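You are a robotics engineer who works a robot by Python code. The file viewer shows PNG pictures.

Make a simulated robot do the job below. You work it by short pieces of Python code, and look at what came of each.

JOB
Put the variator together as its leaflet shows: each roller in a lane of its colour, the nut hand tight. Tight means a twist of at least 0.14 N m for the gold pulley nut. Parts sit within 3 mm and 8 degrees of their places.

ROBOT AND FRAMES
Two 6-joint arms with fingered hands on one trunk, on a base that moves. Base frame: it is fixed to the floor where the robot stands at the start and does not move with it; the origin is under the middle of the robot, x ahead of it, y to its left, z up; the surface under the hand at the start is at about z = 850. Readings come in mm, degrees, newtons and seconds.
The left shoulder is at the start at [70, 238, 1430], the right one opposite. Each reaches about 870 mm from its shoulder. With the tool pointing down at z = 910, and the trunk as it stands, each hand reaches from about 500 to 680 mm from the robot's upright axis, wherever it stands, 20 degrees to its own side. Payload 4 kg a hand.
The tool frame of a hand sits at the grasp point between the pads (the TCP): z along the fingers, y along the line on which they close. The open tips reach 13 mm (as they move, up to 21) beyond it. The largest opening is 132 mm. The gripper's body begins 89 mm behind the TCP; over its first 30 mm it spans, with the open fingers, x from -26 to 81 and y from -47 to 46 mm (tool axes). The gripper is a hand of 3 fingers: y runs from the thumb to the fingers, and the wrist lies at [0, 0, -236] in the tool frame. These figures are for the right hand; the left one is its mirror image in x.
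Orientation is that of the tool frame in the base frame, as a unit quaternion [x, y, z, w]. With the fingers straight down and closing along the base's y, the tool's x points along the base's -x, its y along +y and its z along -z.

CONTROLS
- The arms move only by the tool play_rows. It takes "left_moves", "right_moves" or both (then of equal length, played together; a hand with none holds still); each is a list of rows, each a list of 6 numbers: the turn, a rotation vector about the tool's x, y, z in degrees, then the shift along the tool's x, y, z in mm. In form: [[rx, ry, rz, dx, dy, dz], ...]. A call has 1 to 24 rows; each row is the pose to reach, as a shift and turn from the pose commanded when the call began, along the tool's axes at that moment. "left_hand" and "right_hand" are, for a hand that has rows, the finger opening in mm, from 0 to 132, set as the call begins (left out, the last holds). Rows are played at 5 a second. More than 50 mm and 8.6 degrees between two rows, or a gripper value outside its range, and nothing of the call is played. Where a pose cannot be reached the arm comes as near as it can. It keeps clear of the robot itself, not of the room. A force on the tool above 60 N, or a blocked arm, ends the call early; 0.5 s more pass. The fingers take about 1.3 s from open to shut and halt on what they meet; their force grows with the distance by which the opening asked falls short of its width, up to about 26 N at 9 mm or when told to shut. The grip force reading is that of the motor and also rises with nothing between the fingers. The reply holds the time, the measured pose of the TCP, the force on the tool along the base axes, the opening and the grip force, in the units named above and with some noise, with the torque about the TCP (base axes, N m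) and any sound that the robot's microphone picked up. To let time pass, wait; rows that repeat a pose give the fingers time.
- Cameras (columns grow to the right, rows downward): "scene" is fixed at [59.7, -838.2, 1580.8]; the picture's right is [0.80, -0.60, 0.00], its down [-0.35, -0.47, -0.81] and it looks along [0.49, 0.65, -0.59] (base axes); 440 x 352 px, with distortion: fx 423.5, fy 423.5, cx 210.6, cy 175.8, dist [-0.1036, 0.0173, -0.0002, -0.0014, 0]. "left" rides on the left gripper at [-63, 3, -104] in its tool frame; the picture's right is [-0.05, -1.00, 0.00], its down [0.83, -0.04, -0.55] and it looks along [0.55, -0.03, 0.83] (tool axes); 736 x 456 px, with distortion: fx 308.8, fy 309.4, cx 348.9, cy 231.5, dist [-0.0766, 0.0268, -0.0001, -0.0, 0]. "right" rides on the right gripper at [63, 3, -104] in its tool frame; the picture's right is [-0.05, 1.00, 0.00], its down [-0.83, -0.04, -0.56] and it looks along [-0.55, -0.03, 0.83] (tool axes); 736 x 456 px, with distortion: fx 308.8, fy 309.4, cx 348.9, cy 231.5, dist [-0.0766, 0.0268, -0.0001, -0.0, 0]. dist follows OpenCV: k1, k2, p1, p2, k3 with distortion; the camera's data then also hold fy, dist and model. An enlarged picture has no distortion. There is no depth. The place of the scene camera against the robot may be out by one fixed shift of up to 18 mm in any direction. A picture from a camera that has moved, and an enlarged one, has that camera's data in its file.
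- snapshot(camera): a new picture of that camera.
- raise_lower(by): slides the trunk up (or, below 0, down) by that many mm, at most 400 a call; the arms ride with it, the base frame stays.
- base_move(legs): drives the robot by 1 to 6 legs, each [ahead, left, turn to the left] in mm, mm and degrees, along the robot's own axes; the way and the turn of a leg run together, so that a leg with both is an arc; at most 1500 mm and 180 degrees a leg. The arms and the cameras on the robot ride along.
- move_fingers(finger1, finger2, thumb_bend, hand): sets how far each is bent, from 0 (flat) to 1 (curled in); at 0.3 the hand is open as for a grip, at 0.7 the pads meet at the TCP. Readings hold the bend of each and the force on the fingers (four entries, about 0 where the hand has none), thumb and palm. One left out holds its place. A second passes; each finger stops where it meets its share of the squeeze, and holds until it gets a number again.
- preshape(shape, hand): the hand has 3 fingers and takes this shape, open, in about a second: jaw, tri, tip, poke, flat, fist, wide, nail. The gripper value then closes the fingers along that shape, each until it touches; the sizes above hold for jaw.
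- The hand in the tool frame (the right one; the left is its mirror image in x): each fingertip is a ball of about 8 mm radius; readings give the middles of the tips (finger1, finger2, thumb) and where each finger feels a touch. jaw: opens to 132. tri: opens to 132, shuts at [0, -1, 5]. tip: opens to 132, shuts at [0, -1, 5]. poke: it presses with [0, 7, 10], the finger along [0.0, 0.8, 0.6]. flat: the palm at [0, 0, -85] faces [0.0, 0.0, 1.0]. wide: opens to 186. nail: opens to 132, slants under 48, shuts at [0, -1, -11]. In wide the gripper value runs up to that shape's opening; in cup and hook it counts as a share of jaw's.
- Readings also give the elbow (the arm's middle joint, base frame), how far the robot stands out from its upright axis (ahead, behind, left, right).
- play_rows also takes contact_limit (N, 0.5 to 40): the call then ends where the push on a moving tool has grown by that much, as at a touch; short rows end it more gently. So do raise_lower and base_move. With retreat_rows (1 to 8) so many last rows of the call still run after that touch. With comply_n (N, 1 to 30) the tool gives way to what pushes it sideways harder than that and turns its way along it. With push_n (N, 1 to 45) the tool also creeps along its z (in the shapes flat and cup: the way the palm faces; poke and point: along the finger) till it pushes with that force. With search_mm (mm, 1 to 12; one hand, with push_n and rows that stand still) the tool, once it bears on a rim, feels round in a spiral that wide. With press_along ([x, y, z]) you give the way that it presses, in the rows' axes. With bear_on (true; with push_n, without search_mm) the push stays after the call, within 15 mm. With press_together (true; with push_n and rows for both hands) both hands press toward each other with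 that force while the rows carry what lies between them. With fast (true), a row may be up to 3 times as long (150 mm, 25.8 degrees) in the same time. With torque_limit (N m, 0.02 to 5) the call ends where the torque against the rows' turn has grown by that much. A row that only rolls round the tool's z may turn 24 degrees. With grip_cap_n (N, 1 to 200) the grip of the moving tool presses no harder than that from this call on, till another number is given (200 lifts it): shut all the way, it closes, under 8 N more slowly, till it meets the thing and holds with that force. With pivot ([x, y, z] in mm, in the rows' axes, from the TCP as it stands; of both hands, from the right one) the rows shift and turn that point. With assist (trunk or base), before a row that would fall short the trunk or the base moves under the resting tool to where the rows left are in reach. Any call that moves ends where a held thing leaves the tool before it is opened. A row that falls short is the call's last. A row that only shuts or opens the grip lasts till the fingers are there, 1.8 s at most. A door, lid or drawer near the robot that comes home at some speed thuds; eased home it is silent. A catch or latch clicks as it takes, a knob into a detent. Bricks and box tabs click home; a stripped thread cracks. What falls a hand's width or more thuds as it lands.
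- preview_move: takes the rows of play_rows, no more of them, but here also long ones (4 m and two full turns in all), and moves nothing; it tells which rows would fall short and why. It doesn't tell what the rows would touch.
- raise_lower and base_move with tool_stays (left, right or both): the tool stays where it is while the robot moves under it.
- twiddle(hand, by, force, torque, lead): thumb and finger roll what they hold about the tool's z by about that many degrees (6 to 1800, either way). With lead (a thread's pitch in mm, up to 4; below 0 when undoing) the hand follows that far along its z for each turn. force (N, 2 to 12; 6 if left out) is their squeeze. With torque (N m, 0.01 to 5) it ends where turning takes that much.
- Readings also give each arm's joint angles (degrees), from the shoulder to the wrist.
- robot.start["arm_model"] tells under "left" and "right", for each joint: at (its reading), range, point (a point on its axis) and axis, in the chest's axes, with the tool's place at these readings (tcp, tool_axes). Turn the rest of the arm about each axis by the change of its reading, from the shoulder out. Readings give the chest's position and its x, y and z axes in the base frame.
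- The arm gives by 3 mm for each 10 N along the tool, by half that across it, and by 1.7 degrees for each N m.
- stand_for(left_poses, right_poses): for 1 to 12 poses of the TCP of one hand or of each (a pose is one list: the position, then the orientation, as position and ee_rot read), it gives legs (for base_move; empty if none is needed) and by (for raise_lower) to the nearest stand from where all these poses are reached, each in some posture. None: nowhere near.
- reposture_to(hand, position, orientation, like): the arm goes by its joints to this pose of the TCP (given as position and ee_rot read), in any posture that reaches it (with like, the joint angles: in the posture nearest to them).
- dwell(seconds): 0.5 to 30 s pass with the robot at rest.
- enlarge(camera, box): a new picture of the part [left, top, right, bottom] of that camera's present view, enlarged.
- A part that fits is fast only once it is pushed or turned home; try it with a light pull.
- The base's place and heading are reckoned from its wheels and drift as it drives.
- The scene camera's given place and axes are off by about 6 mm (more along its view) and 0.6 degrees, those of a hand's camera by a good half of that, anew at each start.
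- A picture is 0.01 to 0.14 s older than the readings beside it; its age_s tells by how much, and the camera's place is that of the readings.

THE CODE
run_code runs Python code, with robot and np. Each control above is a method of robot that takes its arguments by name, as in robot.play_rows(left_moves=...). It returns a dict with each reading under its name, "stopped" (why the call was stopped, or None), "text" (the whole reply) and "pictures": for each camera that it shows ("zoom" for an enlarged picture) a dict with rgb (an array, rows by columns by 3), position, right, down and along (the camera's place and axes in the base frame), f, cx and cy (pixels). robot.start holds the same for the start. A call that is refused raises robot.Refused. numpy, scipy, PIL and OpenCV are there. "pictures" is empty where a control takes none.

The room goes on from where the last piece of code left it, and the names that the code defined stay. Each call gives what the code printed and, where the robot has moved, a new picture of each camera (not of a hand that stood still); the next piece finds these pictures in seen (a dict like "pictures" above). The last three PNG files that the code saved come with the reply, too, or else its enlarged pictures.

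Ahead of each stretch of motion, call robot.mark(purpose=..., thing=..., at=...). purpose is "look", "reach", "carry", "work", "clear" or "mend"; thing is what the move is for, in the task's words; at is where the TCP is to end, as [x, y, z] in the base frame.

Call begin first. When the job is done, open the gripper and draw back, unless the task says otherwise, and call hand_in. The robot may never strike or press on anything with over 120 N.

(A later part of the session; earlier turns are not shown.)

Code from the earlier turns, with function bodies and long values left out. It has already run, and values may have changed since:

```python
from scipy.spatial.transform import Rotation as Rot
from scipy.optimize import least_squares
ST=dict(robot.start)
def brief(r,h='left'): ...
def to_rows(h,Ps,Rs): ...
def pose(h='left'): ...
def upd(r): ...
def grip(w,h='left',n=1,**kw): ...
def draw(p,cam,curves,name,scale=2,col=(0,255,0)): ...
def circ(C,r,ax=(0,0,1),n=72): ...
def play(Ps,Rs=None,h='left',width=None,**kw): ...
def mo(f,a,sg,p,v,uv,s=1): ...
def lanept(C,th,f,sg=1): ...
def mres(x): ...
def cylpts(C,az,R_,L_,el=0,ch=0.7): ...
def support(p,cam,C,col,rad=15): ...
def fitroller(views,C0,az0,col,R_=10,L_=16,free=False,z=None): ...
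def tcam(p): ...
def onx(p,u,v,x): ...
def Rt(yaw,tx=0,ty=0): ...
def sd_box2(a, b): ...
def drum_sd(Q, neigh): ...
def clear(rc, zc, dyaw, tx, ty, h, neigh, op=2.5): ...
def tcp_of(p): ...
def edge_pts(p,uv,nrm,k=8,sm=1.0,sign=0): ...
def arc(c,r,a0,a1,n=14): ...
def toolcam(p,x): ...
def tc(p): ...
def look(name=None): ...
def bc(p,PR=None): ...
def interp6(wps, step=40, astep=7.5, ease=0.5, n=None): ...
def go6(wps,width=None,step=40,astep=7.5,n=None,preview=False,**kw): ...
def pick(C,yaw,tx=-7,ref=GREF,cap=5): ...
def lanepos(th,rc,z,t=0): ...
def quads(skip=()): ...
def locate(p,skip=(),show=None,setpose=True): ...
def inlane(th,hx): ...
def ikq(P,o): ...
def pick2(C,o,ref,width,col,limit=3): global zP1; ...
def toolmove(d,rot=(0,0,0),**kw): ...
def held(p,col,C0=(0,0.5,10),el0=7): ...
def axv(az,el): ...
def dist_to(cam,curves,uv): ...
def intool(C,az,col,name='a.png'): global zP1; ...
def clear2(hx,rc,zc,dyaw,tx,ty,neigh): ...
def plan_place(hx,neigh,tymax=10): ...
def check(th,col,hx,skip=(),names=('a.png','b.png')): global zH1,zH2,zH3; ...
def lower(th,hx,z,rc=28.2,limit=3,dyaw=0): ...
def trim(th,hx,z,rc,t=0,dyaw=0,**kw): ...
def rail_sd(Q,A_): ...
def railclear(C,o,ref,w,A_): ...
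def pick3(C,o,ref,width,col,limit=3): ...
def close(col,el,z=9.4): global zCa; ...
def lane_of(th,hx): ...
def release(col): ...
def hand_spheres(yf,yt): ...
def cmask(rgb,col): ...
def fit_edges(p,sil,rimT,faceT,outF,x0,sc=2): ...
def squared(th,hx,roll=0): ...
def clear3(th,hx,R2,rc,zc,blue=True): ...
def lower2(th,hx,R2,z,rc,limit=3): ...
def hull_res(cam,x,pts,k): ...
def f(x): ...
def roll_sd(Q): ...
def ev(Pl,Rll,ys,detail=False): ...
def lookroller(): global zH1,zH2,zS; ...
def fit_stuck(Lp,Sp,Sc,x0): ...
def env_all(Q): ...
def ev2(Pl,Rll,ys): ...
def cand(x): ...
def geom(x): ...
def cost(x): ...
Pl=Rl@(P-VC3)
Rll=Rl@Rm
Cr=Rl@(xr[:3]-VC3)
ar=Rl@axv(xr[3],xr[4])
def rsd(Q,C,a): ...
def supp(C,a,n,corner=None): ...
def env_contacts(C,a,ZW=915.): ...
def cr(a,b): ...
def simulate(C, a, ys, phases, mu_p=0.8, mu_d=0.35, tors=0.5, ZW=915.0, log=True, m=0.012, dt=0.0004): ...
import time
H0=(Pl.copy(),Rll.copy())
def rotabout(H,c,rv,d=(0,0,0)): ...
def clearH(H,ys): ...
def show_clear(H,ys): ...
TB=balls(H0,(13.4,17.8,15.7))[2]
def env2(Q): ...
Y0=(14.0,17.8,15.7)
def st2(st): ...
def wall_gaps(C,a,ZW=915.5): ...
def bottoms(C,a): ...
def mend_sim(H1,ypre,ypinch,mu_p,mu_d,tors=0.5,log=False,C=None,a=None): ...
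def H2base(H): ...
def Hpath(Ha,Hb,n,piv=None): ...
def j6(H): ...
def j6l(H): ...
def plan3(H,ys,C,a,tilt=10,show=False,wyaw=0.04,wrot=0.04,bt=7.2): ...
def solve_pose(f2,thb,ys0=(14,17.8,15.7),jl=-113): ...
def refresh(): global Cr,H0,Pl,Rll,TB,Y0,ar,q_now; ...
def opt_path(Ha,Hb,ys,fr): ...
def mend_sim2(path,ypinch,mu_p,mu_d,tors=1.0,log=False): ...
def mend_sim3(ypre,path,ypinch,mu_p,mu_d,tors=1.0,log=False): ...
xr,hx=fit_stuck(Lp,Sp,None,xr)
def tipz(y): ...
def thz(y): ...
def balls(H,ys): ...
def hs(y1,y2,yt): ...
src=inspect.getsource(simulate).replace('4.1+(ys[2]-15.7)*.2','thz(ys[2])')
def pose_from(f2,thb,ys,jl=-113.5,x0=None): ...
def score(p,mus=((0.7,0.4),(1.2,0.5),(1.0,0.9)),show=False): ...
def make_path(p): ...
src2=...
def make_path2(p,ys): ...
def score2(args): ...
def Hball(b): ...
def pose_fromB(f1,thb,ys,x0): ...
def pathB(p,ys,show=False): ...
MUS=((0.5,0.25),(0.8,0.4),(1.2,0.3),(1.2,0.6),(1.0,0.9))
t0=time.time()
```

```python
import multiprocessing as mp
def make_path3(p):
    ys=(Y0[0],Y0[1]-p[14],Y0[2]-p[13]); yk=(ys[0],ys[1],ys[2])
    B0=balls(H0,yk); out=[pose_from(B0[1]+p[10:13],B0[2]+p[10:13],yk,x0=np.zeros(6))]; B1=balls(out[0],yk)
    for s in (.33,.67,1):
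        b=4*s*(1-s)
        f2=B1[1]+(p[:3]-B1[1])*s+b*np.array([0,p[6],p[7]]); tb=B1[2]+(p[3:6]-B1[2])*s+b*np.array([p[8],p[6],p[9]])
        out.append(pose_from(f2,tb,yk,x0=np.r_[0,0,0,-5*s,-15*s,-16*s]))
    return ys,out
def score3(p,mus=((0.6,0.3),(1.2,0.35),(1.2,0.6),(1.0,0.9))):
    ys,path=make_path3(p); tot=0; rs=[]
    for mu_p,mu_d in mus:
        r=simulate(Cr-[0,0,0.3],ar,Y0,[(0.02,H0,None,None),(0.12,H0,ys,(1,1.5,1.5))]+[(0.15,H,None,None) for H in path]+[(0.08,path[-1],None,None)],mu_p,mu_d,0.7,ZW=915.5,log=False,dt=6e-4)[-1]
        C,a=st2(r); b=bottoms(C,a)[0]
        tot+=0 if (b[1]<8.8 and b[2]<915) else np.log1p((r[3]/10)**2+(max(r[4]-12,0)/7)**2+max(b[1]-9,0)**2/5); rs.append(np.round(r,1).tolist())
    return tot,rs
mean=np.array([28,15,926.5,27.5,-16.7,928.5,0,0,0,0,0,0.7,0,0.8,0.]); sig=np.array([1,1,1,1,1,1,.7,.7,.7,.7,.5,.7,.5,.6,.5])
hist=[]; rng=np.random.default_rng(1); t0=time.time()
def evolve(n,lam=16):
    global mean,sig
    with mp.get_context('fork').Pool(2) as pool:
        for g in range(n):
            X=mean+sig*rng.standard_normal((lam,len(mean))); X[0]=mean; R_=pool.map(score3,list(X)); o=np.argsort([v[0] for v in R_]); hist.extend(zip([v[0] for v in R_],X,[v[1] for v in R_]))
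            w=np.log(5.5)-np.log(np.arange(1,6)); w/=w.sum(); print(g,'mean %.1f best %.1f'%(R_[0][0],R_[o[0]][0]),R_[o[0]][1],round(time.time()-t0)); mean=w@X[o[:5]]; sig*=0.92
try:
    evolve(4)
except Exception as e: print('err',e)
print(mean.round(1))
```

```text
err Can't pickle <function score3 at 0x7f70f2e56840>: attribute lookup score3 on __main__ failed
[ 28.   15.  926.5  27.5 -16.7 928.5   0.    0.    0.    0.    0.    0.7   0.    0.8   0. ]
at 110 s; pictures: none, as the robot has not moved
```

```python
def evolve(n,lam=14):
    global mean,sig
    for g in range(n):
        X=mean+sig*rng.standard_normal((lam,len(mean))); X[0]=mean; R_=[score3(x) for x in X]; o=np.argsort([v[0] for v in R_]); hist.extend(zip([v[0] for v in R_],X,[v[1] for v in R_]))
        w=np.log(4.5)-np.log(np.arange(1,5)); w/=w.sum(); print(g,'mean %.1f best %.1f'%(R_[0][0],R_[o[0]][0]),R_[o[0]][1],round(time.time()-t0)); mean=w@X[o[:4]]; sig=sig*0.93
t0=time.time(); evolve(3); print(mean.round(1))
```

```text
0 mean 8.5 best 7.0 [[35.7, 1.2, 923.6, 10.4, 14.0], [35.7, 1.3, 923.6, 11.4, 14.0], [32.8, 1.2, 921.9, 8.7, 32.6], [32.1, 1.3, 922.0, 15.0, 30.1]] 60
1 mean 7.7 best 5.9 [[35.2, 0.5, 923.8, 8.5, 11.3], [35.4, 0.6, 923.8, 9.0, 11.1], [33.1, 1.7, 922.4, 14.3, 28.2], [31.5, 1.3, 922.2, 16.3, 27.4]] 124
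2 mean 6.1 best 5.8 [[30.7, -0.7, 920.4, -8.9, 11.2], [34.9, -0.3, 924.7, 4.1, 15.0], [32.0, -0.0, 920.0, 21.1, 47.5], [31.8, 0.7, 922.4, 15.9, 25.1]] 181
[ 27.7  15.2 928.5  24.9 -18.6 928.5   0.6  -0.1   0.5   0.1   0.2   0.2  -0.7   2.2   0.2]
at 110 s; pictures: none, as the robot has not moved
```

```python
t0=time.time(); evolve(6); print(mean.round(1))
for s_,x_,r_ in sorted(hist,key=lambda v:v[0])[:5]: print(round(s_,1),x_.round(1).tolist(),r_)
```

```text
0 mean 6.2 best 5.0 [[28.9, -0.1, 918.4, -7.9, 8.6], [29.7, -0.2, 918.7, -7.3, 9.0], [32.9, 1.3, 922.0, 10.9, 32.8], [32.5, 1.1, 922.0, 8.5, 31.0]] 56
1 mean 5.8 best 4.8 [[35.6, -0.3, 922.4, 3.8, 9.5], [35.3, -0.2, 922.0, 4.2, 10.0], [32.6, 1.3, 922.0, 10.6, 31.9], [32.1, 0.9, 921.9, 8.8, 29.8]] 125
2 mean 4.8 best 4.6 [[31.2, -0.5, 919.3, -4.8, 9.5], [30.6, -0.3, 919.0, -4.5, 10.1], [32.2, 0.9, 921.9, 8.3, 30.5], [32.0, 0.9, 922.0, 2.5, 29.4]] 186
3 mean 4.7 best 1.4 [[36.3, -0.1, 924.1, 5.3, 12.0], [36.5, -0.4, 924.1, 1.5, 11.0], [36.8, -0.3, 923.9, 8.6, 14.9], [36.7, -0.2, 924.2, 7.5, 13.2]] 251
4 mean 4.8 best 4.5 [[36.0, 0.3, 924.2, 2.2, 12.9], [36.1, -0.1, 924.3, -1.1, 12.6], [31.9, 1.3, 922.1, 3.8, 29.7], [31.4, 1.1, 922.1, 1.8, 27.9]] 316
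5 mean 4.5 best 2.5 [[36.2, -0.3, 924.1, -1.2, 11.8], [36.2, -0.1, 924.4, 0.8, 12.4], [37.5, -0.1, 924.2, 6.4, 12.1], [31.7, 1.0, 922.0, -1.3, 29.0]] 373
[ 30.   16.3 929.   22.8 -19.2 927.4   0.8   0.8   1.2   1.2  -0.3  -0.6   0.    2.4   1.7]
1.4 [29.5, 16.0, 928.1, 23.2, -19.2, 927.6, 0.6, 0.6, 0.5, 1.3, -0.2, -0.9, -0.7, 2.5, 2.1] [[36.3, -0.1, 924.1, 5.3, 12.0], [36.5, -0.4, 924.1, 1.5, 11.0], [36.8, -0.3, 923.9, 8.6, 14.9], [36.7, -0.2, 924.2, 7.5, 13.2]]
2.5 [30.1, 16.6, 929.3, 22.6, -19.7, 927.3, 0.8, 0.7, 1.3, 1.3, -0.4, -0.7, 0.4, 2.4, 1.9] [[36.2, -0.3, 924.1, -1.2, 11.8], [36.2, -0.1, 924.4, 0.8, 12.4], [37.5, -0.1, 924.2, 6.4, 12.1], [31.7, 1.0, 922.0, -1.3, 29.0]]
4.5 [29.8, 15.9, 928.8, 23.1, -18.9, 927.3, 1.0, 0.7, 1.3, 1.0, -0.3, -0.6, -0.4, 2.4, 1.7] [[36.2, -0.1, 924.5, 2.0, 12.1], [36.4, -0.3, 924.4, -0.3, 12.5], [32.2, 1.1, 921.9, 2.0, 30.3], [31.8, 1.0, 922.0, -0.0, 28.8]]
4.5 [30.0, 16.2, 928.6, 22.6, -18.7, 927.0, 1.2, 1.1, 1.9, 0.9, -0.4, -0.5, -0.4, 2.2, 2.1] [[36.0, 0.3, 924.2, 2.2, 12.9], [36.1, -0.1, 924.3, -1.1, 12.6], [31.9, 1.3, 922.1, 3.8, 29.7], [31.4, 1.1, 922.1, 1.8, 27.9]]
4.6 [29.9, 14.9, 928.2, 23.9, -19.4, 928.2, 1.4, 1.1, 0.1, 1.1, -0.0, -1.1, -0.9, 1.7, 1.2] [[31.2, -0.5, 919.3, -4.8, 9.5], [30.6, -0.3, 919.0, -4.5, 10.1], [32.2, 0.9, 921.9, 8.3, 30.5], [32.0, 0.9, 922.0, 2.5, 29.4]]
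at 110 s; pictures: none, as the robot has not moved
```

```python
def pose_gen(tg,wt,ys,x0,jl=-113.5,nbp=-1.0):
    def f(x):
        H=rotabout(H0,TB,x[3:6],x[:3]); B=balls(H,ys); c=clearH(H,ys)
        pen=np.concatenate([np.minimum(v-(nbp if k=='nb' else 0.3),0) for k,v in c.items()])
        return np.r_[((B-tg)*wt).ravel(),pen*6,(x[3:6]-x0[3:6])*0.02,min(j6l(H)-jl,0)*2]
    x=least_squares(f,x0,max_nfev=40).x; return rotabout(H0,TB,x[3:6],x[:3]),x
def pathP(ys,th1,f21,f2e,the,show=False):
    B0=balls(H0,ys); out=[]; x=np.zeros(6); xs=[]
    for s in (.5,1):
        H,x=pose_gen(np.array([B0[0],B0[1]+(np.array(f21)-B0[1])*s,B0[2]+(np.array(th1)-B0[2])*s]),np.array([[2],[.4],[1]]),ys,x); out.append(H); xs.append(x)
    B1=balls(H,ys)
    for s in (.33,.67,1):
        H,x=pose_gen(np.array([B1[0],B1[1]+(np.array(f2e)-B1[1])*s,B1[2]+(np.array(the)-B1[2])*s]),np.array([[0],[1],[1]]),ys,x); out.append(H); xs.append(x)
    if show:
        for H,x in zip(out,xs): print(x[3:].round(1).tolist(),balls(H,ys).round(1).tolist(),show_clear(H,ys),round(j6l(H)))
    return out
def runP(ys,path,ypinch,mus=MUS,tors=0.7):
    for mu_p,mu_d in mus:
        ph=[(0.03,H0,None,None),(0.2,H0,ys,(1,1.5,1.5))]+[(0.2,H,None,None) for H in path]+[(0.1,path[-1],None,None),(0.5,path[-1],ypinch,(1,3,3))]
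        r=simulate(Cr-[0,0,0.3],ar,Y0,ph,mu_p,mu_d,tors,ZW=915.5,log=False,dt=5e-4)
        print(mu_p,mu_d,[np.round(r[i],1).tolist() for i in (1,3,-2,-1)])
t0=time.time()
for ys,th1,f21,f2e,the in (((14.9,16.5,13.4),(28.8,-16.6,924),(17.5,14,930),(28,15.5,925.5),(28.8,-16.6,924)),):
    path=pathP(ys,th1,f21,f2e,the,True); runP(ys,path,(5,14,12))
print(time.time()-t0)
```

```text
[4.2, -2.2, 0.7] [[40.9, 9.8, 934.2], [17.5, 13.0, 930.4], [27.8, -17.2, 926.4]] {'hub': [19.4, 1.6, 7.1], 'rib': [22.7, 30.9, 0.3], 'nb': [17.0, -0.6, -0.9]} -89
[6.7, -2.5, 0.8] [[41.1, 10.2, 934.2], [17.7, 13.5, 930.5], [28.1, -16.5, 925.3]] {'hub': [19.7, 1.9, 6.7], 'rib': [23.0, 31.3, 0.2], 'nb': [17.1, -1.0, -1.1]} -86
[2.4, 8.5, -3.9] [[43.5, 9.3, 930.1], [20.2, 14.1, 930.7], [27.3, -16.9, 925.9]] {'rim': [0.3, 19.4, 7.8], 'rib': [22.5, 30.7, 0.2], 'nb': [18.3, -1.1, -1.1], 'ramp': [1.8, 21.5, 20.5]} -86
[2.4, 8.4, -4.2] [[43.7, 9.0, 930.1], [20.4, 14.0, 930.7], [27.4, -17.1, 926.0]] {'rim': [0.2, 19.3, 7.7], 'rib': [22.3, 30.5, 0.2], 'nb': [18.6, -1.1, -1.1], 'ramp': [1.7, 21.5, 20.5]} -86
[1.9, 8.2, -4.6] [[43.9, 8.5, 930.1], [20.6, 13.7, 930.5], [27.4, -17.5, 926.1]] {'rim': [0.1, 19.2, 7.7], 'rib': [21.9, 30.1, 0.2], 'nb': [19.0, -1.2, -1.1], 'ramp': [1.5, 19.9, 20.5]} -87
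0.5 0.25 [[28.5, 1.7, 923.3, 23.3, 17.7], [28.0, 3.3, 923.6, 26.6, 25.1], [28.4, 2.3, 923.1, 17.6, 26.1], [28.0, 1.3, 922.8, 17.3, 23.4]]
0.8 0.4 [[28.7, 1.5, 923.4, 23.1, 16.6], [28.7, 2.7, 923.0, 28.7, 26.5], [29.0, 2.2, 922.7, 18.5, 31.1], [27.9, 1.7, 922.6, 18.2, 30.6]]
1.2 0.3 [[28.7, 1.5, 923.4, 23.1, 17.0], [28.6, 2.6, 922.9, 26.8, 28.1], [28.5, 2.1, 922.5, 12.4, 34.1], [27.9, 1.3, 923.1, 15.4, 33.6]]
1.2 0.6 [[31.5, 0.9, 921.9, 46.8, 24.2], [31.9, 1.1, 921.6, 48.5, 26.6], [33.2, 0.8, 920.9, 42.4, 37.3], [33.2, 0.8, 920.9, 42.4, 37.3]]
1.0 0.9 [[29.7, 1.3, 923.1, 30.2, 18.1], [30.0, 1.1, 922.2, 35.2, 21.9], [30.4, 0.6, 921.7, 22.6, 28.8], [30.5, 0.8, 922.0, 20.9, 27.0]]
14.821174144744873
at 110 s; pictures: none, as the robot has not moved
```

```python
def simulate(C,a,ys,phases,mu_p=0.8,mu_d=0.35,tors=0.5,ZW=915.,log=True,m=0.012,dt=5e-4,D0=None):
    C=C.copy(); a=a.copy(); ys=np.array(ys,float); v=np.zeros(3); w=np.zeros(3); I=m*55.; S={}; P0,R0_=phases[0][1]; prev=None; res=[]
    XS=(-12.2,11.6,0.2); RB=(7.7,7.7,8.6); KK=np.array([3,0.7,0.8]); D=np.zeros((3,3)) if D0 is None else D0.copy(); FB=D*KK
    for T,(P1,R1),yc,cap in phases:
        n_=int(T/dt); rv_=Rot.from_matrix(R1@R0_.T).as_rotvec(); fr=np.minimum(np.arange(1,n_+1)/(0.9*n_),1); Rs=Rot.from_rotvec(np.outer(fr,rv_)).as_matrix()@R0_; Ps=P0+np.outer(fr,P1-P0); fn=np.zeros(3)
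        for k in range(n_):
            Rh,Ph=Rs[k],Ps[k]; wh=rv_/(0.9*T) if fr[k]<1 else np.zeros(3)
            if yc is not None:
                for j in range(3):
                    d=yc[j]-ys[j]
                    if d>0 or FB[j,1]*(1 if j<2 else -1)<cap[j]: ys[j]+=min(max(d,-25*dt),25*dt)
            D+=(FB-D*KK)*dt/0.02
            B=(np.array([[XS[0],ys[0],tipz(ys[0])],[XS[1],ys[1],tipz(ys[1])],[XS[2],-ys[2],thz(ys[2])]])+D)@Rh.T+Ph
            VB=np.zeros((3,3)) if prev is None else (B-prev)/dt; prev=B
            cs=[(nm,d,n,p,np.zeros(3),8.,mu_d,-1) for nm,d,n,p in env_contacts(C,a,ZW)]
            for j in range(3):
                sd,n,_=rsd(B[j:j+1],C,a)
                if sd<RB[j]: p=B[j]-n*sd; cs.append((j,RB[j]-sd,-n,p,VB[j]+cr(wh,p-B[j]),3.,mu_p,j))
            F=np.array([0,0,-m*9.81]); M=np.zeros(3); S2={}; FB=np.zeros((3,3)); fn[:]=0
            for nm,d,n,p,vo,kk,mu,j in cs:
                r_=p-C; vr=v+cr(w,r_)-vo; vn=vr@n; N=max(kk*d-0.004*vn,0); vt=vr-vn*n
                s,tw=S.get(nm,(np.zeros(3),0.)); s=s-(s@n)*n+vt*dt; f=-kk*s-0.002*vt; L=np.linalg.norm(f)
                if L>mu*N: f*=mu*N/L; s=-f/kk
                f=f+N*n; F=F+f; M=M+cr(r_,f)
                if j>=0:
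                    fn[j]=N; FB[j]=-f@Rh; tw=min(max(tw+(w-wh)@n*dt*30,-tors*N),tors*N); M=M-tw*n
                S2[nm]=(s,tw)
            S=S2; v=(v+F/m*1000*dt)*(1-5*dt); w=(w+M/I*1000*dt)*(1-15*dt); C=C+v*dt; a=a+cr(w,a)*dt; a/=np.linalg.norm(a)
        P0,R0_=P1,R1; st=np.r_[C,np.degrees(np.arctan2(-a[0],a[1])),np.degrees(np.arcsin(a[2]))]; res.append(st)
        if log: print('   ',np.round(st,1).tolist(),'ys',np.round(ys,1).tolist(),'N',np.round(fn,1).tolist(),list(S))
    return res
C00=Cr+[-0.3,0,-0.4]
t0=time.time()
for mu_p,mu_d,tors in ((0.6,0.3,0.3),(1.0,0.3,0.7),(1.0,0.6,0.7),(1.0,1.0,0.7),(1.0,0.6,3)):
    print(mu_p,mu_d,tors)
    simulate(C00,ar,(14.6,15.1,15.2),[(0.4,H0,None,None),(0.3,H0,(14.6,12.5,11.5),(1,2.5,2.5)),(0.4,H0,(19,12.5,11.5),(1,2.5,2.5)),(0.4,rotabout(H0,TB,(0,0,0),(0,0,6)),None,None)],mu_p,mu_d,tors,ZW=915.5)
print(time.time()-t0)
```

```text
0.6 0.3 0.3
    [28.5, 1.4, 923.4, 22.5, 15.9] ys [14.6, 15.1, 15.2] N [0.3, 0.0, 0.0] ['w0', 'hub', 0]
    [28.9, 1.6, 923.4, 26.8, 16.9] ys [14.6, 12.5, 11.5] N [0.3, 1.0, 1.1] ['hub', 0, 1, 2]
    [29.7, 2.7, 923.1, 41.2, 23.8] ys [19.0, 12.5, 11.5] N [0.0, 0.0, 0.2] ['w0', 1, 2]
    [30.7, -0.4, 918.9, 1.5, 57.6] ys [19.0, 12.5, 11.5] N [0.0, 0.0, 0.0] ['w0', 'w1', 'ramp']
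1.0 0.3 0.7
    [28.5, 1.4, 923.5, 22.4, 15.7] ys [14.6, 15.1, 15.2] N [0.3, 0.0, 0.0] ['w0', 'hub', 0]
    [28.9, 1.6, 923.4, 26.4, 16.5] ys [14.6, 12.5, 11.5] N [0.3, 1.0, 1.1] ['hub', 0, 1, 2]
    [28.9, 1.8, 923.8, 28.1, 16.5] ys [19.0, 12.5, 11.5] N [0.0, 1.1, 1.1] ['hub', 1, 2]
    [28.6, 1.9, 929.6, 28.5, 17.2] ys [19.0, 12.5, 11.5] N [0.0, 1.2, 1.1] [1, 2]
1.0 0.6 0.7
    [28.5, 1.4, 923.5, 22.3, 15.7] ys [14.6, 15.1, 15.2] N [0.3, 0.0, 0.0] ['w0', 'hub', 0, 1]
    [28.8, 1.6, 923.5, 25.2, 16.0] ys [14.6, 12.5, 11.5] N [0.3, 1.1, 1.1] ['hub', 0, 1, 2]
    [28.8, 1.8, 923.9, 27.2, 16.2] ys [19.0, 12.5, 11.5] N [0.0, 1.2, 1.1] ['hub', 1, 2]
    [28.5, 1.7, 929.7, 27.6, 16.3] ys [19.0, 12.5, 11.5] N [0.0, 1.3, 1.2] [1, 2]
1.0 1.0 0.7
    [28.6, 1.5, 923.4, 22.6, 15.7] ys [14.6, 15.1, 15.2] N [0.3, 0.0, 0.0] ['w0', 'hub', 0]
    [28.7, 1.6, 923.6, 24.5, 15.3] ys [14.6, 12.5, 11.5] N [0.2, 1.2, 1.1] ['w0', 'hub', 0, 1, 2]
    [28.7, 1.7, 924.0, 26.5, 15.4] ys [19.0, 12.5, 11.5] N [0.0, 1.3, 1.2] ['hub', 1, 2]
    [28.4, 1.5, 929.9, 27.0, 15.4] ys [19.0, 12.5, 11.5] N [0.0, 1.3, 1.3] [1, 2]
1.0 0.6 3
    [28.5, 1.4, 923.5, 22.3, 15.7] ys [14.6, 15.1, 15.2] N [0.3, 0.0, 0.0] ['w0', 'hub', 0, 1]
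    [28.7, 1.5, 923.6, 24.8, 15.5] ys [14.6, 12.5, 11.5] N [0.3, 1.2, 1.2] ['hub', 0, 1, 2]
    [28.7, 1.7, 924.0, 26.6, 15.7] ys [19.0, 12.5, 11.5] N [0.0, 1.2, 1.2] ['hub', 1, 2]
    [28.4, 1.6, 929.7, 27.1, 15.9] ys [19.0, 12.5, 11.5] N [0.0, 1.3, 1.2] [1, 2]
9.647028684616089
at 110 s; pictures: none, as the robot has not moved
```

```python
MUS=((0.5,0.25,0.3),(0.7,0.4,0.0),(1.0,0.3,0.7),(1.0,0.6,0.3),(1.0,0.6,3),(1.2,1.0,0.7))
YS0=(14.6,15.1,15.2)
def pathA(ys,f2e,the,sh=(0,0,0),yk=None):
    yk=ys if yk is None else yk
    B0=balls(H0,yk); out=[]
    for s in (.25,.5,.75,1):
        e=np.array(sh)*(1-s)
        out.append(pose_from(B0[1]+(np.array(f2e)-B0[1])*s+e,B0[2]+(np.array(the)-B0[2])*s+e,yk,x0=np.r_[0,0,0,-5*s,-15*s,-16*s]))
    return out
def runA(ys,path,ypinch=(5,12.5,11.5),full=False,mus=MUS):
    for mu_p,mu_d,tors in mus:
        ph=[(0.1,H0,None,None),(0.15,H0,ys,(1,2.5,2.5))]+[(0.2,H,None,None) for H in path]+[(0.1,path[-1],None,None),(0.45,path[-1],ypinch,(1,2.5,2.5))]
        r=simulate(C00,ar,YS0,ph,mu_p,mu_d,tors,ZW=915.5,log=False)
        if full:
            C2,a2=st2(r[-1]); x,H2=plan3(path[-1],(ypinch[0],14.5,14),C2,a2)
            r2=simulate(C00,ar,YS0,ph+[(0.5,H2,None,None),(0.6,H2,(ypinch[0],20,18),(1,3,3))],mu_p,mu_d,tors,ZW=915.5,log=False)[-2:]
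        else: r2=[]
        print(' ',mu_p,mu_d,tors,[np.round(v,1).tolist() for v in [r[3],r[-2],r[-1]]+r2])
t0=time.time()
for ys in ((14.6,15.1,14.0),(14.6,14.6,13.0)):
    path=pathA(ys,(28,15,926),(28,-16.5,928),(0,0.5,0),yk=(14.9,max(ys[1],14.8),max(ys[2],13.7))); print(ys,balls(path[-1],ys).round(1).tolist()); runA(ys,path,full=True)
print(time.time()-t0)
```

```text
(14.6, 15.1, 14.0) [[46.8, 6.6, 937.1], [27.0, 14.8, 926.8], [27.7, -16.5, 928.1]]
  0.5 0.25 0.3 [[30.1, 1.7, 923.0, 16.2, 22.5], [34.2, 1.7, 923.4, 12.3, 18.5], [33.8, 1.4, 923.6, 12.5, 14.5], [33.4, -1.7, 921.2, 5.7, 8.3], [29.4, -1.6, 914.9, 0.6, -0.0]]
  0.7 0.4 0.0 [[29.7, 1.3, 922.8, 12.3, 22.7], [30.9, 1.1, 922.4, 0.4, 25.9], [30.8, 1.3, 922.9, 4.3, 22.2], [28.6, -2.1, 921.3, -5.0, 12.0], [29.6, -0.1, 914.9, -0.7, 0.1]]
  1.0 0.3 0.7 [[30.3, 1.7, 923.0, 15.7, 21.7], [34.5, 1.7, 923.4, 11.7, 17.4], [34.0, 1.0, 923.6, 11.0, 14.0], [33.6, -1.8, 921.6, 5.3, 10.1], [28.3, -1.3, 914.9, -1.9, -0.0]]
  1.0 0.6 0.3 [[29.8, 1.1, 922.8, 11.6, 22.2], [30.9, 0.9, 922.3, 0.2, 25.3], [30.8, 1.2, 922.9, 3.3, 22.1], [29.9, -1.9, 921.9, 5.4, 12.0], [29.7, -0.1, 914.9, -0.3, -0.0]]
  1.0 0.6 3 [[29.2, 1.6, 923.2, 26.1, 17.8], [30.6, 1.4, 922.6, 15.1, 24.4], [30.6, 1.6, 923.1, 16.7, 20.8], [29.1, -2.5, 921.7, 2.8, 11.8], [28.0, 0.7, 914.9, -3.9, 0.0]]
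  1.2 1.0 0.7 [[29.5, 1.3, 923.0, 20.9, 19.4], [30.9, 1.0, 922.4, 5.0, 25.7], [30.8, 1.3, 922.9, 7.3, 22.4], [29.5, -2.1, 921.6, 2.2, 12.3], [29.0, 0.7, 914.9, -0.5, 0.0]]
(14.6, 14.6, 13.0) [[46.8, 6.5, 937.1], [26.9, 14.4, 926.7], [27.8, -15.6, 928.3]]
  0.5 0.25 0.3 [[31.2, 2.2, 923.4, 20.7, 19.3], [35.5, 2.1, 923.8, 15.8, 14.3], [34.9, 1.2, 923.6, 14.6, 14.2], [34.4, -1.1, 921.9, 12.1, 21.6], [30.0, -1.6, 918.6, 0.2, 45.7]]
  0.7 0.4 0.0 [[29.8, 1.6, 922.9, 16.4, 22.1], [31.0, 1.3, 922.3, 3.3, 27.1], [31.0, 1.4, 922.6, 6.5, 25.5], [28.2, -1.9, 921.2, -6.2, 11.8], [29.8, 0.7, 914.9, -0.5, 0.1]]
  1.0 0.3 0.7 [[31.2, 2.1, 923.3, 19.3, 18.9], [35.5, 2.0, 923.8, 14.5, 13.9], [35.1, 1.0, 923.8, 14.1, 12.1], [34.7, -1.6, 921.8, 6.6, 8.1], [27.8, -0.7, 914.9, -2.2, -0.0]]
  1.0 0.6 0.3 [[29.7, 1.5, 922.9, 16.2, 20.7], [30.9, 1.2, 922.4, 3.1, 25.5], [30.9, 1.3, 922.6, 5.5, 24.0], [30.3, -1.9, 921.7, 5.7, 10.8], [28.0, 0.7, 914.9, -5.4, 0.0]]
  1.0 0.6 3 [[29.4, 1.6, 923.2, 23.0, 17.9], [30.6, 1.4, 922.6, 15.1, 23.3], [30.6, 1.5, 922.9, 16.8, 21.7], [29.3, -2.4, 921.3, 1.9, 10.6], [27.9, 0.7, 914.9, -4.3, -0.0]]
  1.2 1.0 0.7 [[29.6, 1.4, 923.0, 16.5, 19.7], [30.8, 1.1, 922.4, 4.0, 24.4], [30.8, 1.2, 922.7, 6.3, 23.0], [30.3, -1.9, 921.4, 5.3, 11.3], [27.9, 0.2, 914.9, -4.2, -0.0]]
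113.16252446174622
at 110 s; pictures: none, as the robot has not moved
```

```python
r=upd(robot.move_fingers(thumb_bend=0.683,hand='left')); brief(r)
print(ST['left_bend'],ST['left_fingertips'],ST['left_finger forces'],ST.get('left_touch'))
lookroller(); refresh()
path=pathA(Y0,(28,15,926),(28,-16.5,928),(0,0.5,0))
for H in path: print(balls(H,Y0).round(1).tolist(),show_clear(H,Y0))
Pb=[H2base(H) for H in path]; rows=to_rows('left',[p for p,r in Pb],[r for p,r in Pb]); print(np.round(rows,1))
print(robot.preview_move(left_moves=rows)['text'])
```

```text
t 110.8 stop None P [442.4 -14.  935.6] yaw -156.4 z [-0.024, -0.273, -0.962] F [-0.4, 0.3, 0.9] T [-0.02, -0.02, -0.02] w 14.6 gf 1.8 q [-15.7, 16.9, 0.0, 113.5, 31.9, -93.0, -47.8]
[0.66, 0.66, 0.68] [[-12.1, 14.8, 6.1], [11.6, 15.1, 5.0], [-0.5, -11.4, 3.7]] [0.9, 0.5, 0.0, 0.1, 1.6, 0.0] [[-5.3, 13.4, 8.3], [8.8, 8.0, 6.1], [1.4, -5.2, 5.8]]
locate n 100 med mm 0.107 corr [-0.28, 0.13, -1.45, 0.43, -0.13, 0.1]
balls [[41.0, 9.7, 933.2], [17.4, 11.3, 931.4], [28.2, -15.5, 927.9]] bottoms [[25.4, 10.5, 916.5], [30.6, -2.6, 912.6]] gaps [0.8 3. ] hub 0.6 to roller [np.float64(-1.3), np.float64(-0.4), np.float64(-2.0)] {'hub': [19.4, 1.0, 7.6], 'rib': [22.2, 29.5, 1.1], 'nb': [17.3, 1.6, 1.1]}
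[[43.1, 8.5, 934.5], [20.0, 12.5, 930.1], [27.4, -15.7, 929.7]] {'rim': [1.7, 21.0, 11.8], 'rib': [21.7, 29.2, 1.6], 'nb': [19.6, -0.5, 1.2]}
[[44.8, 7.2, 934.0], [22.3, 13.0, 928.7], [27.3, -15.7, 929.1]] {'rim': [0.2, 18.5, 12.1], 'rib': [20.8, 28.7, 2.0], 'nb': [21.4, -0.3, 0.9]}
[[45.7, 5.8, 937.3], [25.4, 13.4, 927.4], [27.7, -15.5, 928.5]] {'rim': [0.2, 16.1, 11.9], 'rib': [19.8, 28.0, 1.7], 'nb': [23.8, 0.6, 0.2]}
[[46.8, 4.9, 937.1], [27.6, 13.7, 926.2], [27.9, -15.3, 927.8]] {'rim': [0.2, 14.0, 11.9], 'rib': [19.3, 27.6, 1.7], 'nb': [24.8, 1.2, -0.3]}
[[  1.   -4.7   4.2  -0.8   0.2   0.8]
 [  2.6  -7.8   8.1  -1.5   0.    1.6]
 [  1.5 -20.7  10.3  -1.9  -0.    1.8]
 [  2.8 -24.4  13.2  -2.5  -0.    2.7]]
every row is in reach
left fingertips at the last pose, as now bent (base frame): [[430.0, -32.0, 937.0], [452.0, -32.0, 927.0], [437.0, -6.0, 926.0]]
at 111 s; pictures: scene, a.png, b.png
```

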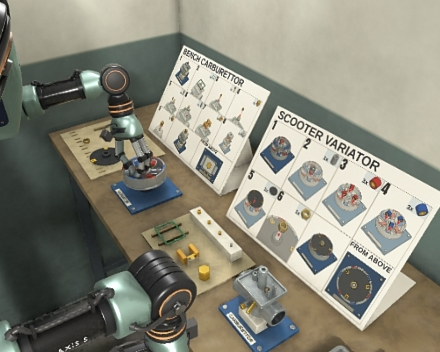

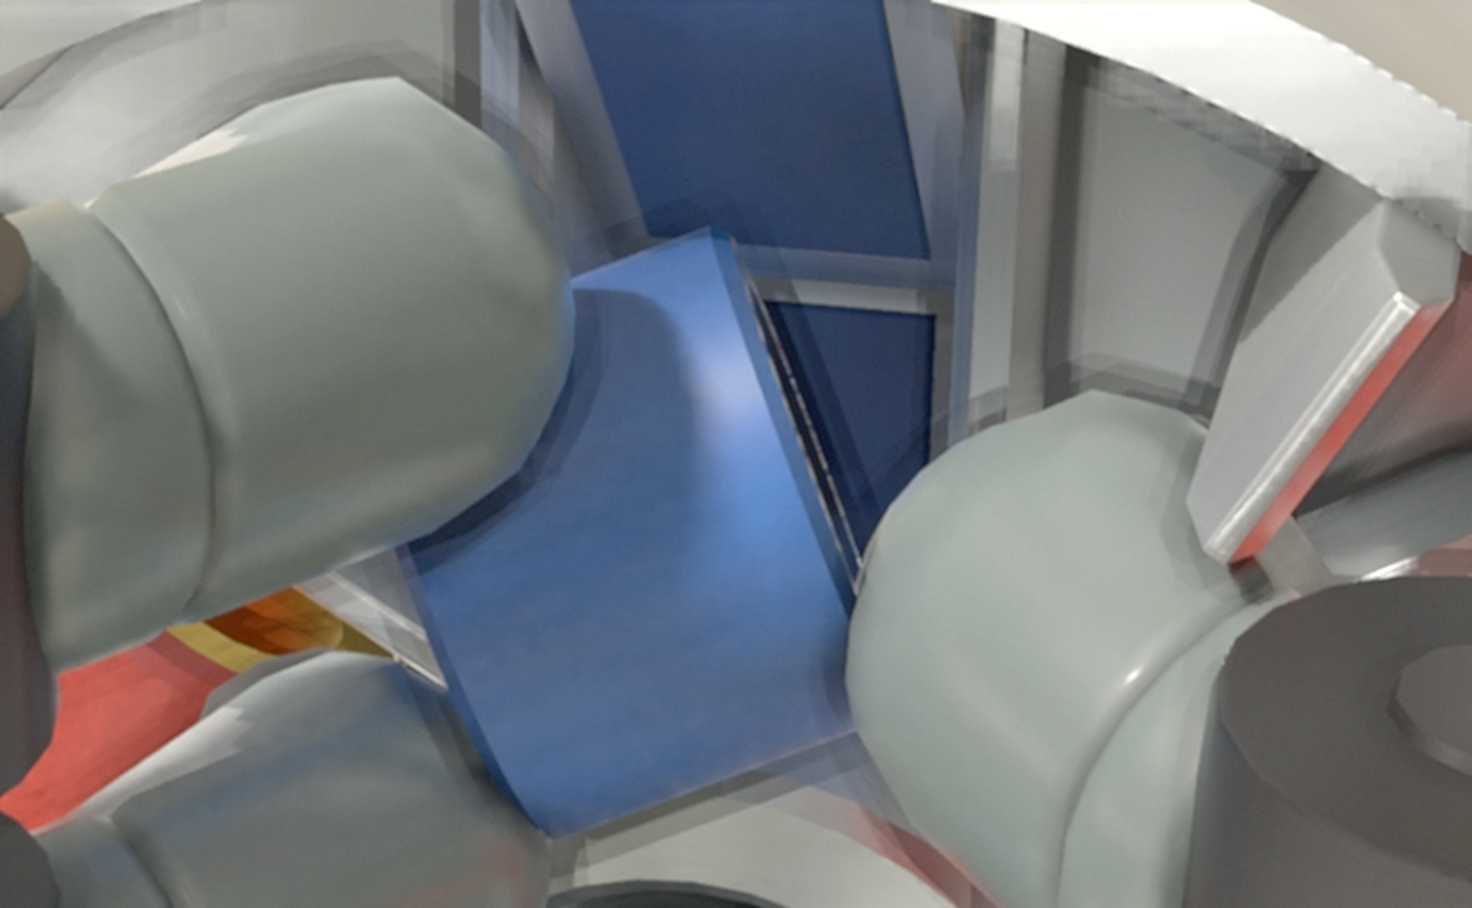

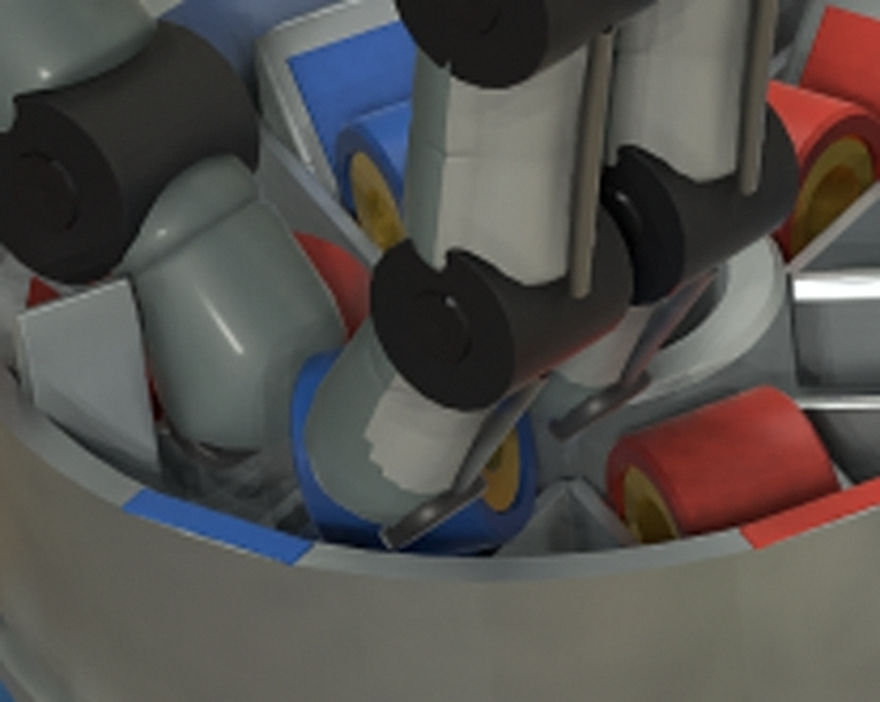

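```python
Lp=[(575,280),(712,226),(733,242),(760,300),(820,465),(858,580),(845,735),(700,785),(555,838),(520,812),(450,695),(397,548)]
Sp=[(292,425),(297,382),(322,354),(303,508),(536,452),(529,507)]
xr,hx=fit_stuck(Lp,Sp,None,xr)
ST['left_fingertips']=[[-12.2,14.9,4.9],[11.6,15.0,4.9],[0,-13.0,2.9]]
def thz(y): return 3.0+(y-13)*0.2
refresh()
for tp in ST['left_touch']:
    q=Rll@np.array(tp)+Pl; d=q-Cr; print('touch',q,'axial %.1f radial %.1f'%(d@ar,np.linalg.norm(d-(d@ar)*ar)))
C00=Cr+[-0.2,0,-0.3]
for yt in (12,11,10):
    print(yt); simulate(C00,ar,(14.6,14.8,13),[(0.4,H0,(14.6,14.8,yt),(3,3,3))],1.0,0.3,0.7,ZW=915.5)
```

```text
[0.0, -0.1, 0.1, 0.0, 0.0, 0.1, -0.1, -0.0, -0.1, 0.2, -0.1, -0.0, 0.2, -0.0, 0.1, -0.2, -0.1, 0.3]
lane [ 28.9    2.11 923.89] daz 21.6 el 16.3
in tool [ 0.48  4.83 11.68 67.92 -6.55]
balls [[40.9, 9.5, 934.4], [17.3, 11.2, 931.5], [27.6, -17.2, 928.2]] bottoms [[25.3, 11.2, 916.6], [30.5, -1.9, 912.5]] gaps [0.7 3.5] hub 0.7 to roller [np.float64(-0.9), np.float64(-0.9), np.float64(-0.0)] {'hub': [19.5, 0.9, 7.3], 'rib': [22.3, 29.5, 0.7], 'nb': [17.3, 1.7, -0.2]}
touch [ 34.47   9.28 929.88] axial 6.1 radial 9.0
touch [ 20.02   4.46 929.  ] axial 6.7 radial 8.1
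touch [ 26.84  -8.92 927.09] axial -8.2 radial 8.3
12
    [28.7, 1.9, 923.6, 22.3, 15.3] ys [14.6, 14.8, 12.0] N [0.5, 0.7, 0.7] ['w0', 0, 1, 2]
11
    [28.6, 2.1, 923.8, 22.0, 14.2] ys [14.6, 14.8, 11.0] N [0.6, 0.9, 1.0] ['w0', 0, 1, 2]
10
    [28.6, 2.3, 923.9, 21.8, 13.1] ys [14.6, 14.8, 10.0] N [0.6, 1.1, 1.4] ['w0', 0, 1, 2]
at 111 s; pictures: a.png, b.png
```

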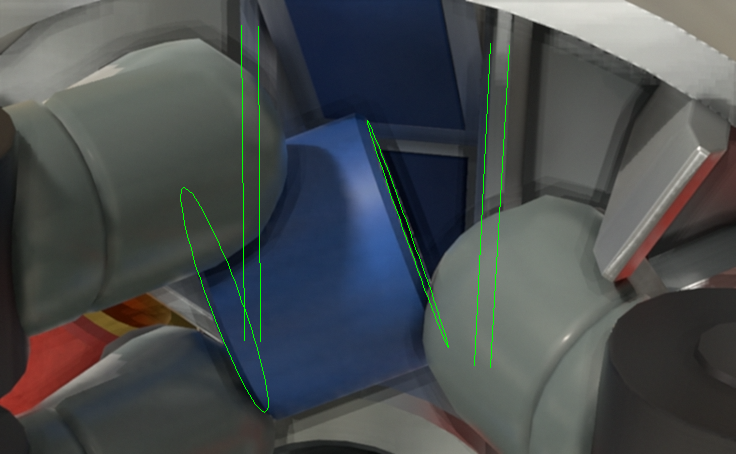

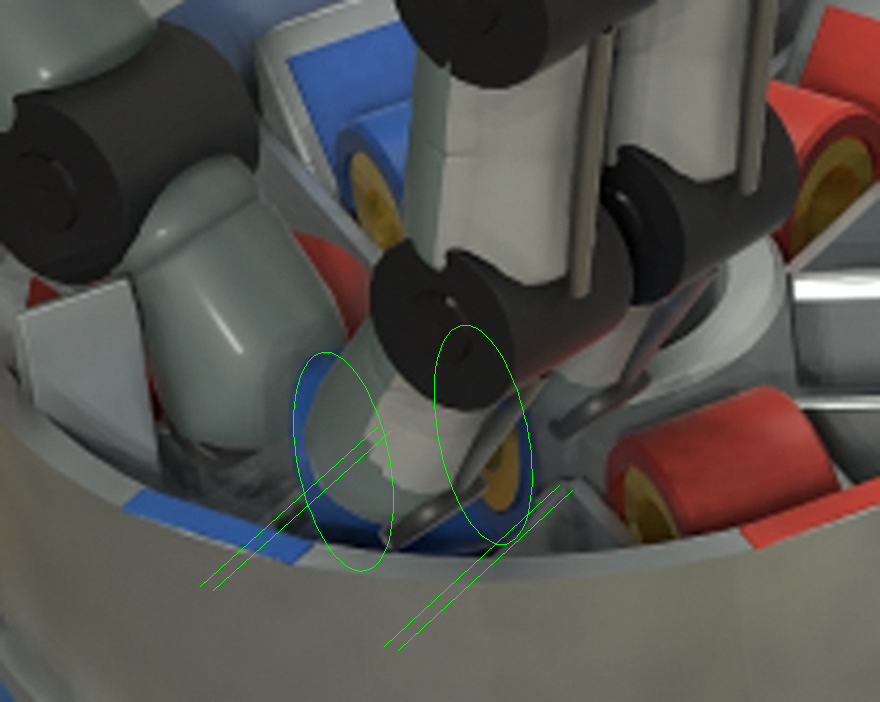

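```python
YS0=(14.6,14.8,13); YC=(14.6,14.8,10.3); YK=(14.9,15.0,13.0)
def carry_path(f2e,the,lift=0.8,n=4,jl=-113.5):
    B0=balls(H0,YK); out=[]; 
    for s in np.arange(1,n+1)/n:
        e=np.array([0,0,lift])*4*s*(1-s)
        out.append(pose_from(B0[1]+(np.array(f2e)-B0[1])*s+e,B0[2]+(np.array(the)-B0[2])*s+e,YK,jl=jl,x0=np.r_[0,0,0,-5*s,-15*s,-16*s]))
    return out
def runC(path,mus=MUS,pr=True,yrel=(17,19,17)):
    out=[]
    for mu_p,mu_d,tors in mus:
        ph=[(0.25,H0,YC,(3,3,3))]+[(0.2,H,None,None) for H in path]+[(0.1,path[-1],None,None),(0.6,path[-1],yrel,(3,3,3))]
        r=simulate(C00,ar,YS0,ph,mu_p,mu_d,tors,ZW=915.5,log=False); out.append(r)
        if pr: print(' ',mu_p,mu_d,tors,[np.round(v,1).tolist() for v in [r[2],r[-2]]],np.round(bottoms(*st2(r[-2]))[0],1),np.round(r[-1],1).tolist())
    return out
t0=time.time()
for f2e,the in (((27,12,927),(25,-18,929.5)),((27,12.5,928),(23,-17,931)),((24,11.5,929),(24.5,-18.5,930.5))):
    path=carry_path(f2e,the); print(balls(path[-1],YK).round(1).tolist(),show_clear(path[-1],YK),round(j6l(path[-1]))); runC(path)
print(time.time()-t0)
```

```text
[[46.5, 3.2, 937.6], [26.5, 12.3, 928.5], [26.1, -18.0, 929.2]] {'rim': [0.2, 15.4, 12.0], 'nb': [25.8, 2.5, -1.0]} -114
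  0.5 0.25 0.3 [[32.0, 0.6, 924.2, 11.3, 7.4], [31.7, -0.9, 920.4, -0.8, 3.4]] [ 31.8   6.9 911.2] [28.4, -0.3, 914.9, 6.5, -0.0]
  0.7 0.4 0.0 [[31.7, 0.9, 924.0, 10.9, 9.9], [27.7, -1.3, 919.0, -2.9, 0.7]] [ 28.    6.2 909.4] [28.8, 0.2, 914.9, -4.6, -0.0]
  1.0 0.3 0.7 [[32.2, 0.3, 924.4, 10.7, 6.8], [35.4, -0.9, 924.4, 2.8, 4.2]] [ 35.    7.  915.2] [29.5, 1.1, 914.9, 0.3, -0.0]
  1.0 0.6 0.3 [[32.2, 0.3, 924.3, 10.6, 6.9], [35.3, -0.9, 924.3, 2.7, 4.3]] [ 34.9   7.1 915.2] [28.0, -0.0, 914.9, -3.9, 0.0]
  1.0 0.6 3 [[32.2, 0.4, 924.4, 11.0, 7.3], [35.4, -0.9, 924.4, 3.1, 4.6]] [ 34.9   7.2 915.3] [29.8, -1.1, 914.9, -0.2, 0.1]
  1.2 1.0 0.7 [[32.2, 0.3, 924.4, 10.7, 6.9], [35.4, -0.9, 924.4, 2.8, 4.2]] [ 35.    7.1 915.2] [27.8, 1.4, 914.9, 0.8, 0.0]
[[46.2, 2.5, 937.9], [26.4, 13.0, 929.9], [23.9, -17.2, 930.8]] {'rim': [0.2, 14.9, 14.3], 'nb': [26.2, 2.7, -1.0]} -114
  0.5 0.25 0.3 [[31.2, 0.5, 923.9, 8.0, 6.1], [30.9, -0.6, 922.0, -4.7, 3.3]] [ 31.6   7.2 912.8] [29.2, 0.2, 914.9, 1.7, -0.0]
  0.7 0.4 0.0 [[31.1, 0.9, 924.2, 8.2, 8.6], [27.8, -0.7, 920.7, -6.8, 1.1]] [ 28.7   6.7 911.1] [28.7, 0.6, 914.9, 3.5, 0.0]
  1.0 0.3 0.7 [[31.8, 0.4, 925.0, 8.9, 6.4], [34.0, -0.9, 925.4, -1.6, 4.0]] [ 34.2   7.1 916.2] [29.7, 1.1, 914.9, -0.1, -0.0]
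  1.0 0.6 0.3 [[31.8, 0.4, 925.0, 8.8, 6.4], [34.0, -0.9, 925.3, -1.7, 4.0]] [ 34.2   7.1 916.2] [28.1, 0.0, 914.9, 9.2, -0.0]
  1.0 0.6 3 [[31.8, 0.5, 925.0, 9.1, 6.9], [34.0, -0.8, 925.4, -1.4, 4.5]] [ 34.2   7.2 916.3] [29.0, 1.3, 914.9, -1.0, 0.0]
  1.2 1.0 0.7 [[31.8, 0.4, 925.0, 8.8, 6.4], [34.0, -0.9, 925.4, -1.7, 4.0]] [ 34.3   7.1 916.2] [28.6, 1.4, 914.9, -1.1, -0.0]
[[44.6, 3.7, 937.7], [24.0, 11.7, 929.0], [24.7, -18.5, 930.8]] {'rim': [0.7, 17.7, 12.8], 'nb': [24.3, 1.5, -1.0]} -114
  0.5 0.25 0.3 [[30.6, 0.7, 924.2, 12.5, 7.7], [30.1, -1.6, 921.6, 1.6, 1.6]] [ 29.9   6.  912.1] [28.8, 0.4, 914.9, 5.4, 0.0]
  0.7 0.4 0.0 [[30.3, 0.8, 924.1, 12.0, 9.4], [27.8, -1.7, 920.5, 0.0, 0.7]] [ 27.8   5.7 910.9] [29.3, 0.0, 914.9, 3.3, -0.0]
  1.0 0.3 0.7 [[31.2, 0.5, 925.2, 13.1, 7.8], [33.2, -1.4, 925.0, 4.8, 2.3]] [ 32.5   6.3 915.6] [29.8, -1.0, 914.9, 0.5, -0.0]
  1.0 0.6 0.3 [[31.1, 0.5, 925.1, 13.1, 7.8], [33.1, -1.4, 925.0, 4.7, 2.3]] [ 32.5   6.3 915.6] [28.7, -0.1, 914.9, -9.6, -0.0]
  1.0 0.6 3 [[31.2, 0.6, 925.2, 13.4, 8.3], [33.2, -1.3, 925.0, 5.0, 2.8]] [ 32.5   6.4 915.7] [28.2, -1.0, 914.9, 4.0, -0.1]
  1.2 1.0 0.7 [[31.2, 0.5, 925.2, 13.1, 7.8], [33.2, -1.4, 925.0, 4.7, 2.3]] [ 32.5   6.3 915.6] [27.9, 1.1, 914.9, 1.4, -0.1]
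44.324833154678345
at 111 s; pictures: none, as the robot has not moved
```

```python
pe=carry_path((27,12.6,927),(25,-17.4,929.5),n=1)[0]
fr=[.1,.3,.5,.7,.9,1]; path=[]
rv_=Rot.from_matrix(pe[1]@H0[1].T).as_rotvec(); pv=np.array([0.5,4.5,8.]); pa=H0[0]+H0[1]@pv; pb=pe[0]+pe[1]@pv
for s in fr:
    R_=Rot.from_rotvec(rv_*s).as_matrix()@H0[1]; path.append((pa+(pb-pa)*s-R_@pv+np.array([-0.5,0,0.8])*4*s*(1-s),R_))
for H in path: print(balls(H,YK).round(1).tolist(),show_clear(H,YK))
runC(path,MUS[:4:1])
Pb=[H2base(H) for H in path]; rows=to_rows('left',[p for p,r in Pb],[r for p,r in Pb]); print(np.round(rows,1))
tx=robot.preview_move(left_moves=rows)['text']; print(tx)
ok='short' not in tx and all(min(min(v) for v in clearH(H,YK).values())>-1.2 and clearH(H,YK)['rim'].min()>-0.1 for H in path); print(ok)
if ok:
    robot.mark(purpose='mend',thing='blue roller',at=[float(v) for v in Pb[-1][0]])
    r=upd(robot.play_rows(left_moves=rows,contact_limit=6)); brief(r)
    print(ST['left_bend'],ST['left_fingertips'],ST['left_finger forces'],ST.get('left_touch')); lookroller()
```

```text
[[41.4, 8.9, 935.0], [18.0, 11.4, 931.4], [27.0, -17.3, 928.6]] {'hub': [20.0, 1.6, 7.3], 'rib': [21.8, 29.3, 1.2], 'nb': [18.2, 1.2, -0.4]}
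[[42.4, 7.7, 936.0], [19.4, 11.9, 931.2], [26.5, -17.5, 929.3]] {'rib': [20.8, 29.0, 1.9], 'nb': [19.9, 0.1, -0.5]}
[[43.4, 6.5, 936.7], [21.1, 12.2, 930.7], [26.1, -17.6, 929.6]] {'rim': [1.5, 20.2, 12.1], 'nb': [21.6, 1.0, -0.7]}
[[44.6, 5.4, 937.3], [23.1, 12.5, 929.9], [25.9, -17.6, 929.6]] {'rim': [0.4, 18.3, 12.4], 'nb': [23.3, 1.0, -0.8]}
[[45.8, 4.2, 937.5], [25.3, 12.8, 929.0], [25.9, -17.5, 929.3]] {'rim': [-0.0, 16.2, 12.5], 'nb': [24.9, 1.6, -0.9]}
[[46.4, 3.6, 937.6], [26.5, 12.9, 928.4], [25.9, -17.4, 929.1]] {'rim': [0.2, 15.1, 12.5], 'nb': [25.6, 2.2, -1.0]}
  0.5 0.25 0.3 [[30.0, 1.8, 924.2, 16.4, 10.3], [31.6, -0.4, 920.3, -1.2, 3.6]] [ 31.8   7.5 911.1] [28.2, 0.6, 914.9, 1.5, -0.0]
  0.7 0.4 0.0 [[29.7, 1.9, 924.0, 15.7, 11.9], [27.7, -0.6, 919.0, -3.1, 1.1]] [ 28.1   6.8 909.4] [29.4, 1.0, 914.9, 0.6, 0.0]
  1.0 0.3 0.7 [[30.3, 1.5, 924.5, 16.1, 9.7], [35.3, -0.4, 924.3, 2.5, 4.4]] [ 34.9   7.6 915.2] [29.8, 1.2, 914.9, -0.4, -0.0]
  1.0 0.6 0.3 [[30.2, 1.5, 924.5, 16.0, 9.8], [35.2, -0.4, 924.3, 2.4, 4.5]] [ 34.9   7.6 915.2] [28.2, 0.5, 914.9, -5.8, -0.0]
[[  0.7  -1.9   1.6   0.   -0.   -0.4]
 [  2.   -5.8   4.9  -0.1  -0.   -0.9]
 [  3.4  -9.7   8.1  -0.3  -0.1  -1.1]
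 [  4.8 -13.6  11.3  -0.7  -0.1  -1. ]
 [  6.1 -17.5  14.6  -1.2  -0.2  -0.5]
 [  6.8 -19.5  16.2  -1.6  -0.2  -0.2]]
every row is in reach
left fingertips at the last pose, as now bent (base frame): [[430.0, -31.0, 938.0], [452.0, -30.0, 930.0], [439.0, -4.0, 930.0]]
True
t 112.5 stop None P [441.5 -14.8 936.1] yaw -174.3 z [-0.374, -0.223, -0.9] F [0.2, 0.9, 0.0] T [-0.02, 0.01, -0.02] w 14.0 gf 0.3 q [-0.6, 12.7, 0.0, 97.1, 32.0, -114.2, -68.7]
  > left joints allow a turn about the tool's z of: [100.0, -240.0]
[0.66, 0.65, 0.68] [[-12.4, 15.0, 4.9], [13.1, 15.7, 6.0], [-0.5, -11.4, 3.7]] [0.0, 0.5, 0.0, 0.0, 1.2, 0.1] [None, [8.2, 9.1, 5.5], [2.8, -3.7, 5.9]]
locate n 65 med mm 0.109 corr [0.21, 0.32, -1.58, 0.1, 0.05, -0.06]
at 112 s; pictures: scene, left, a.png, b.png
```

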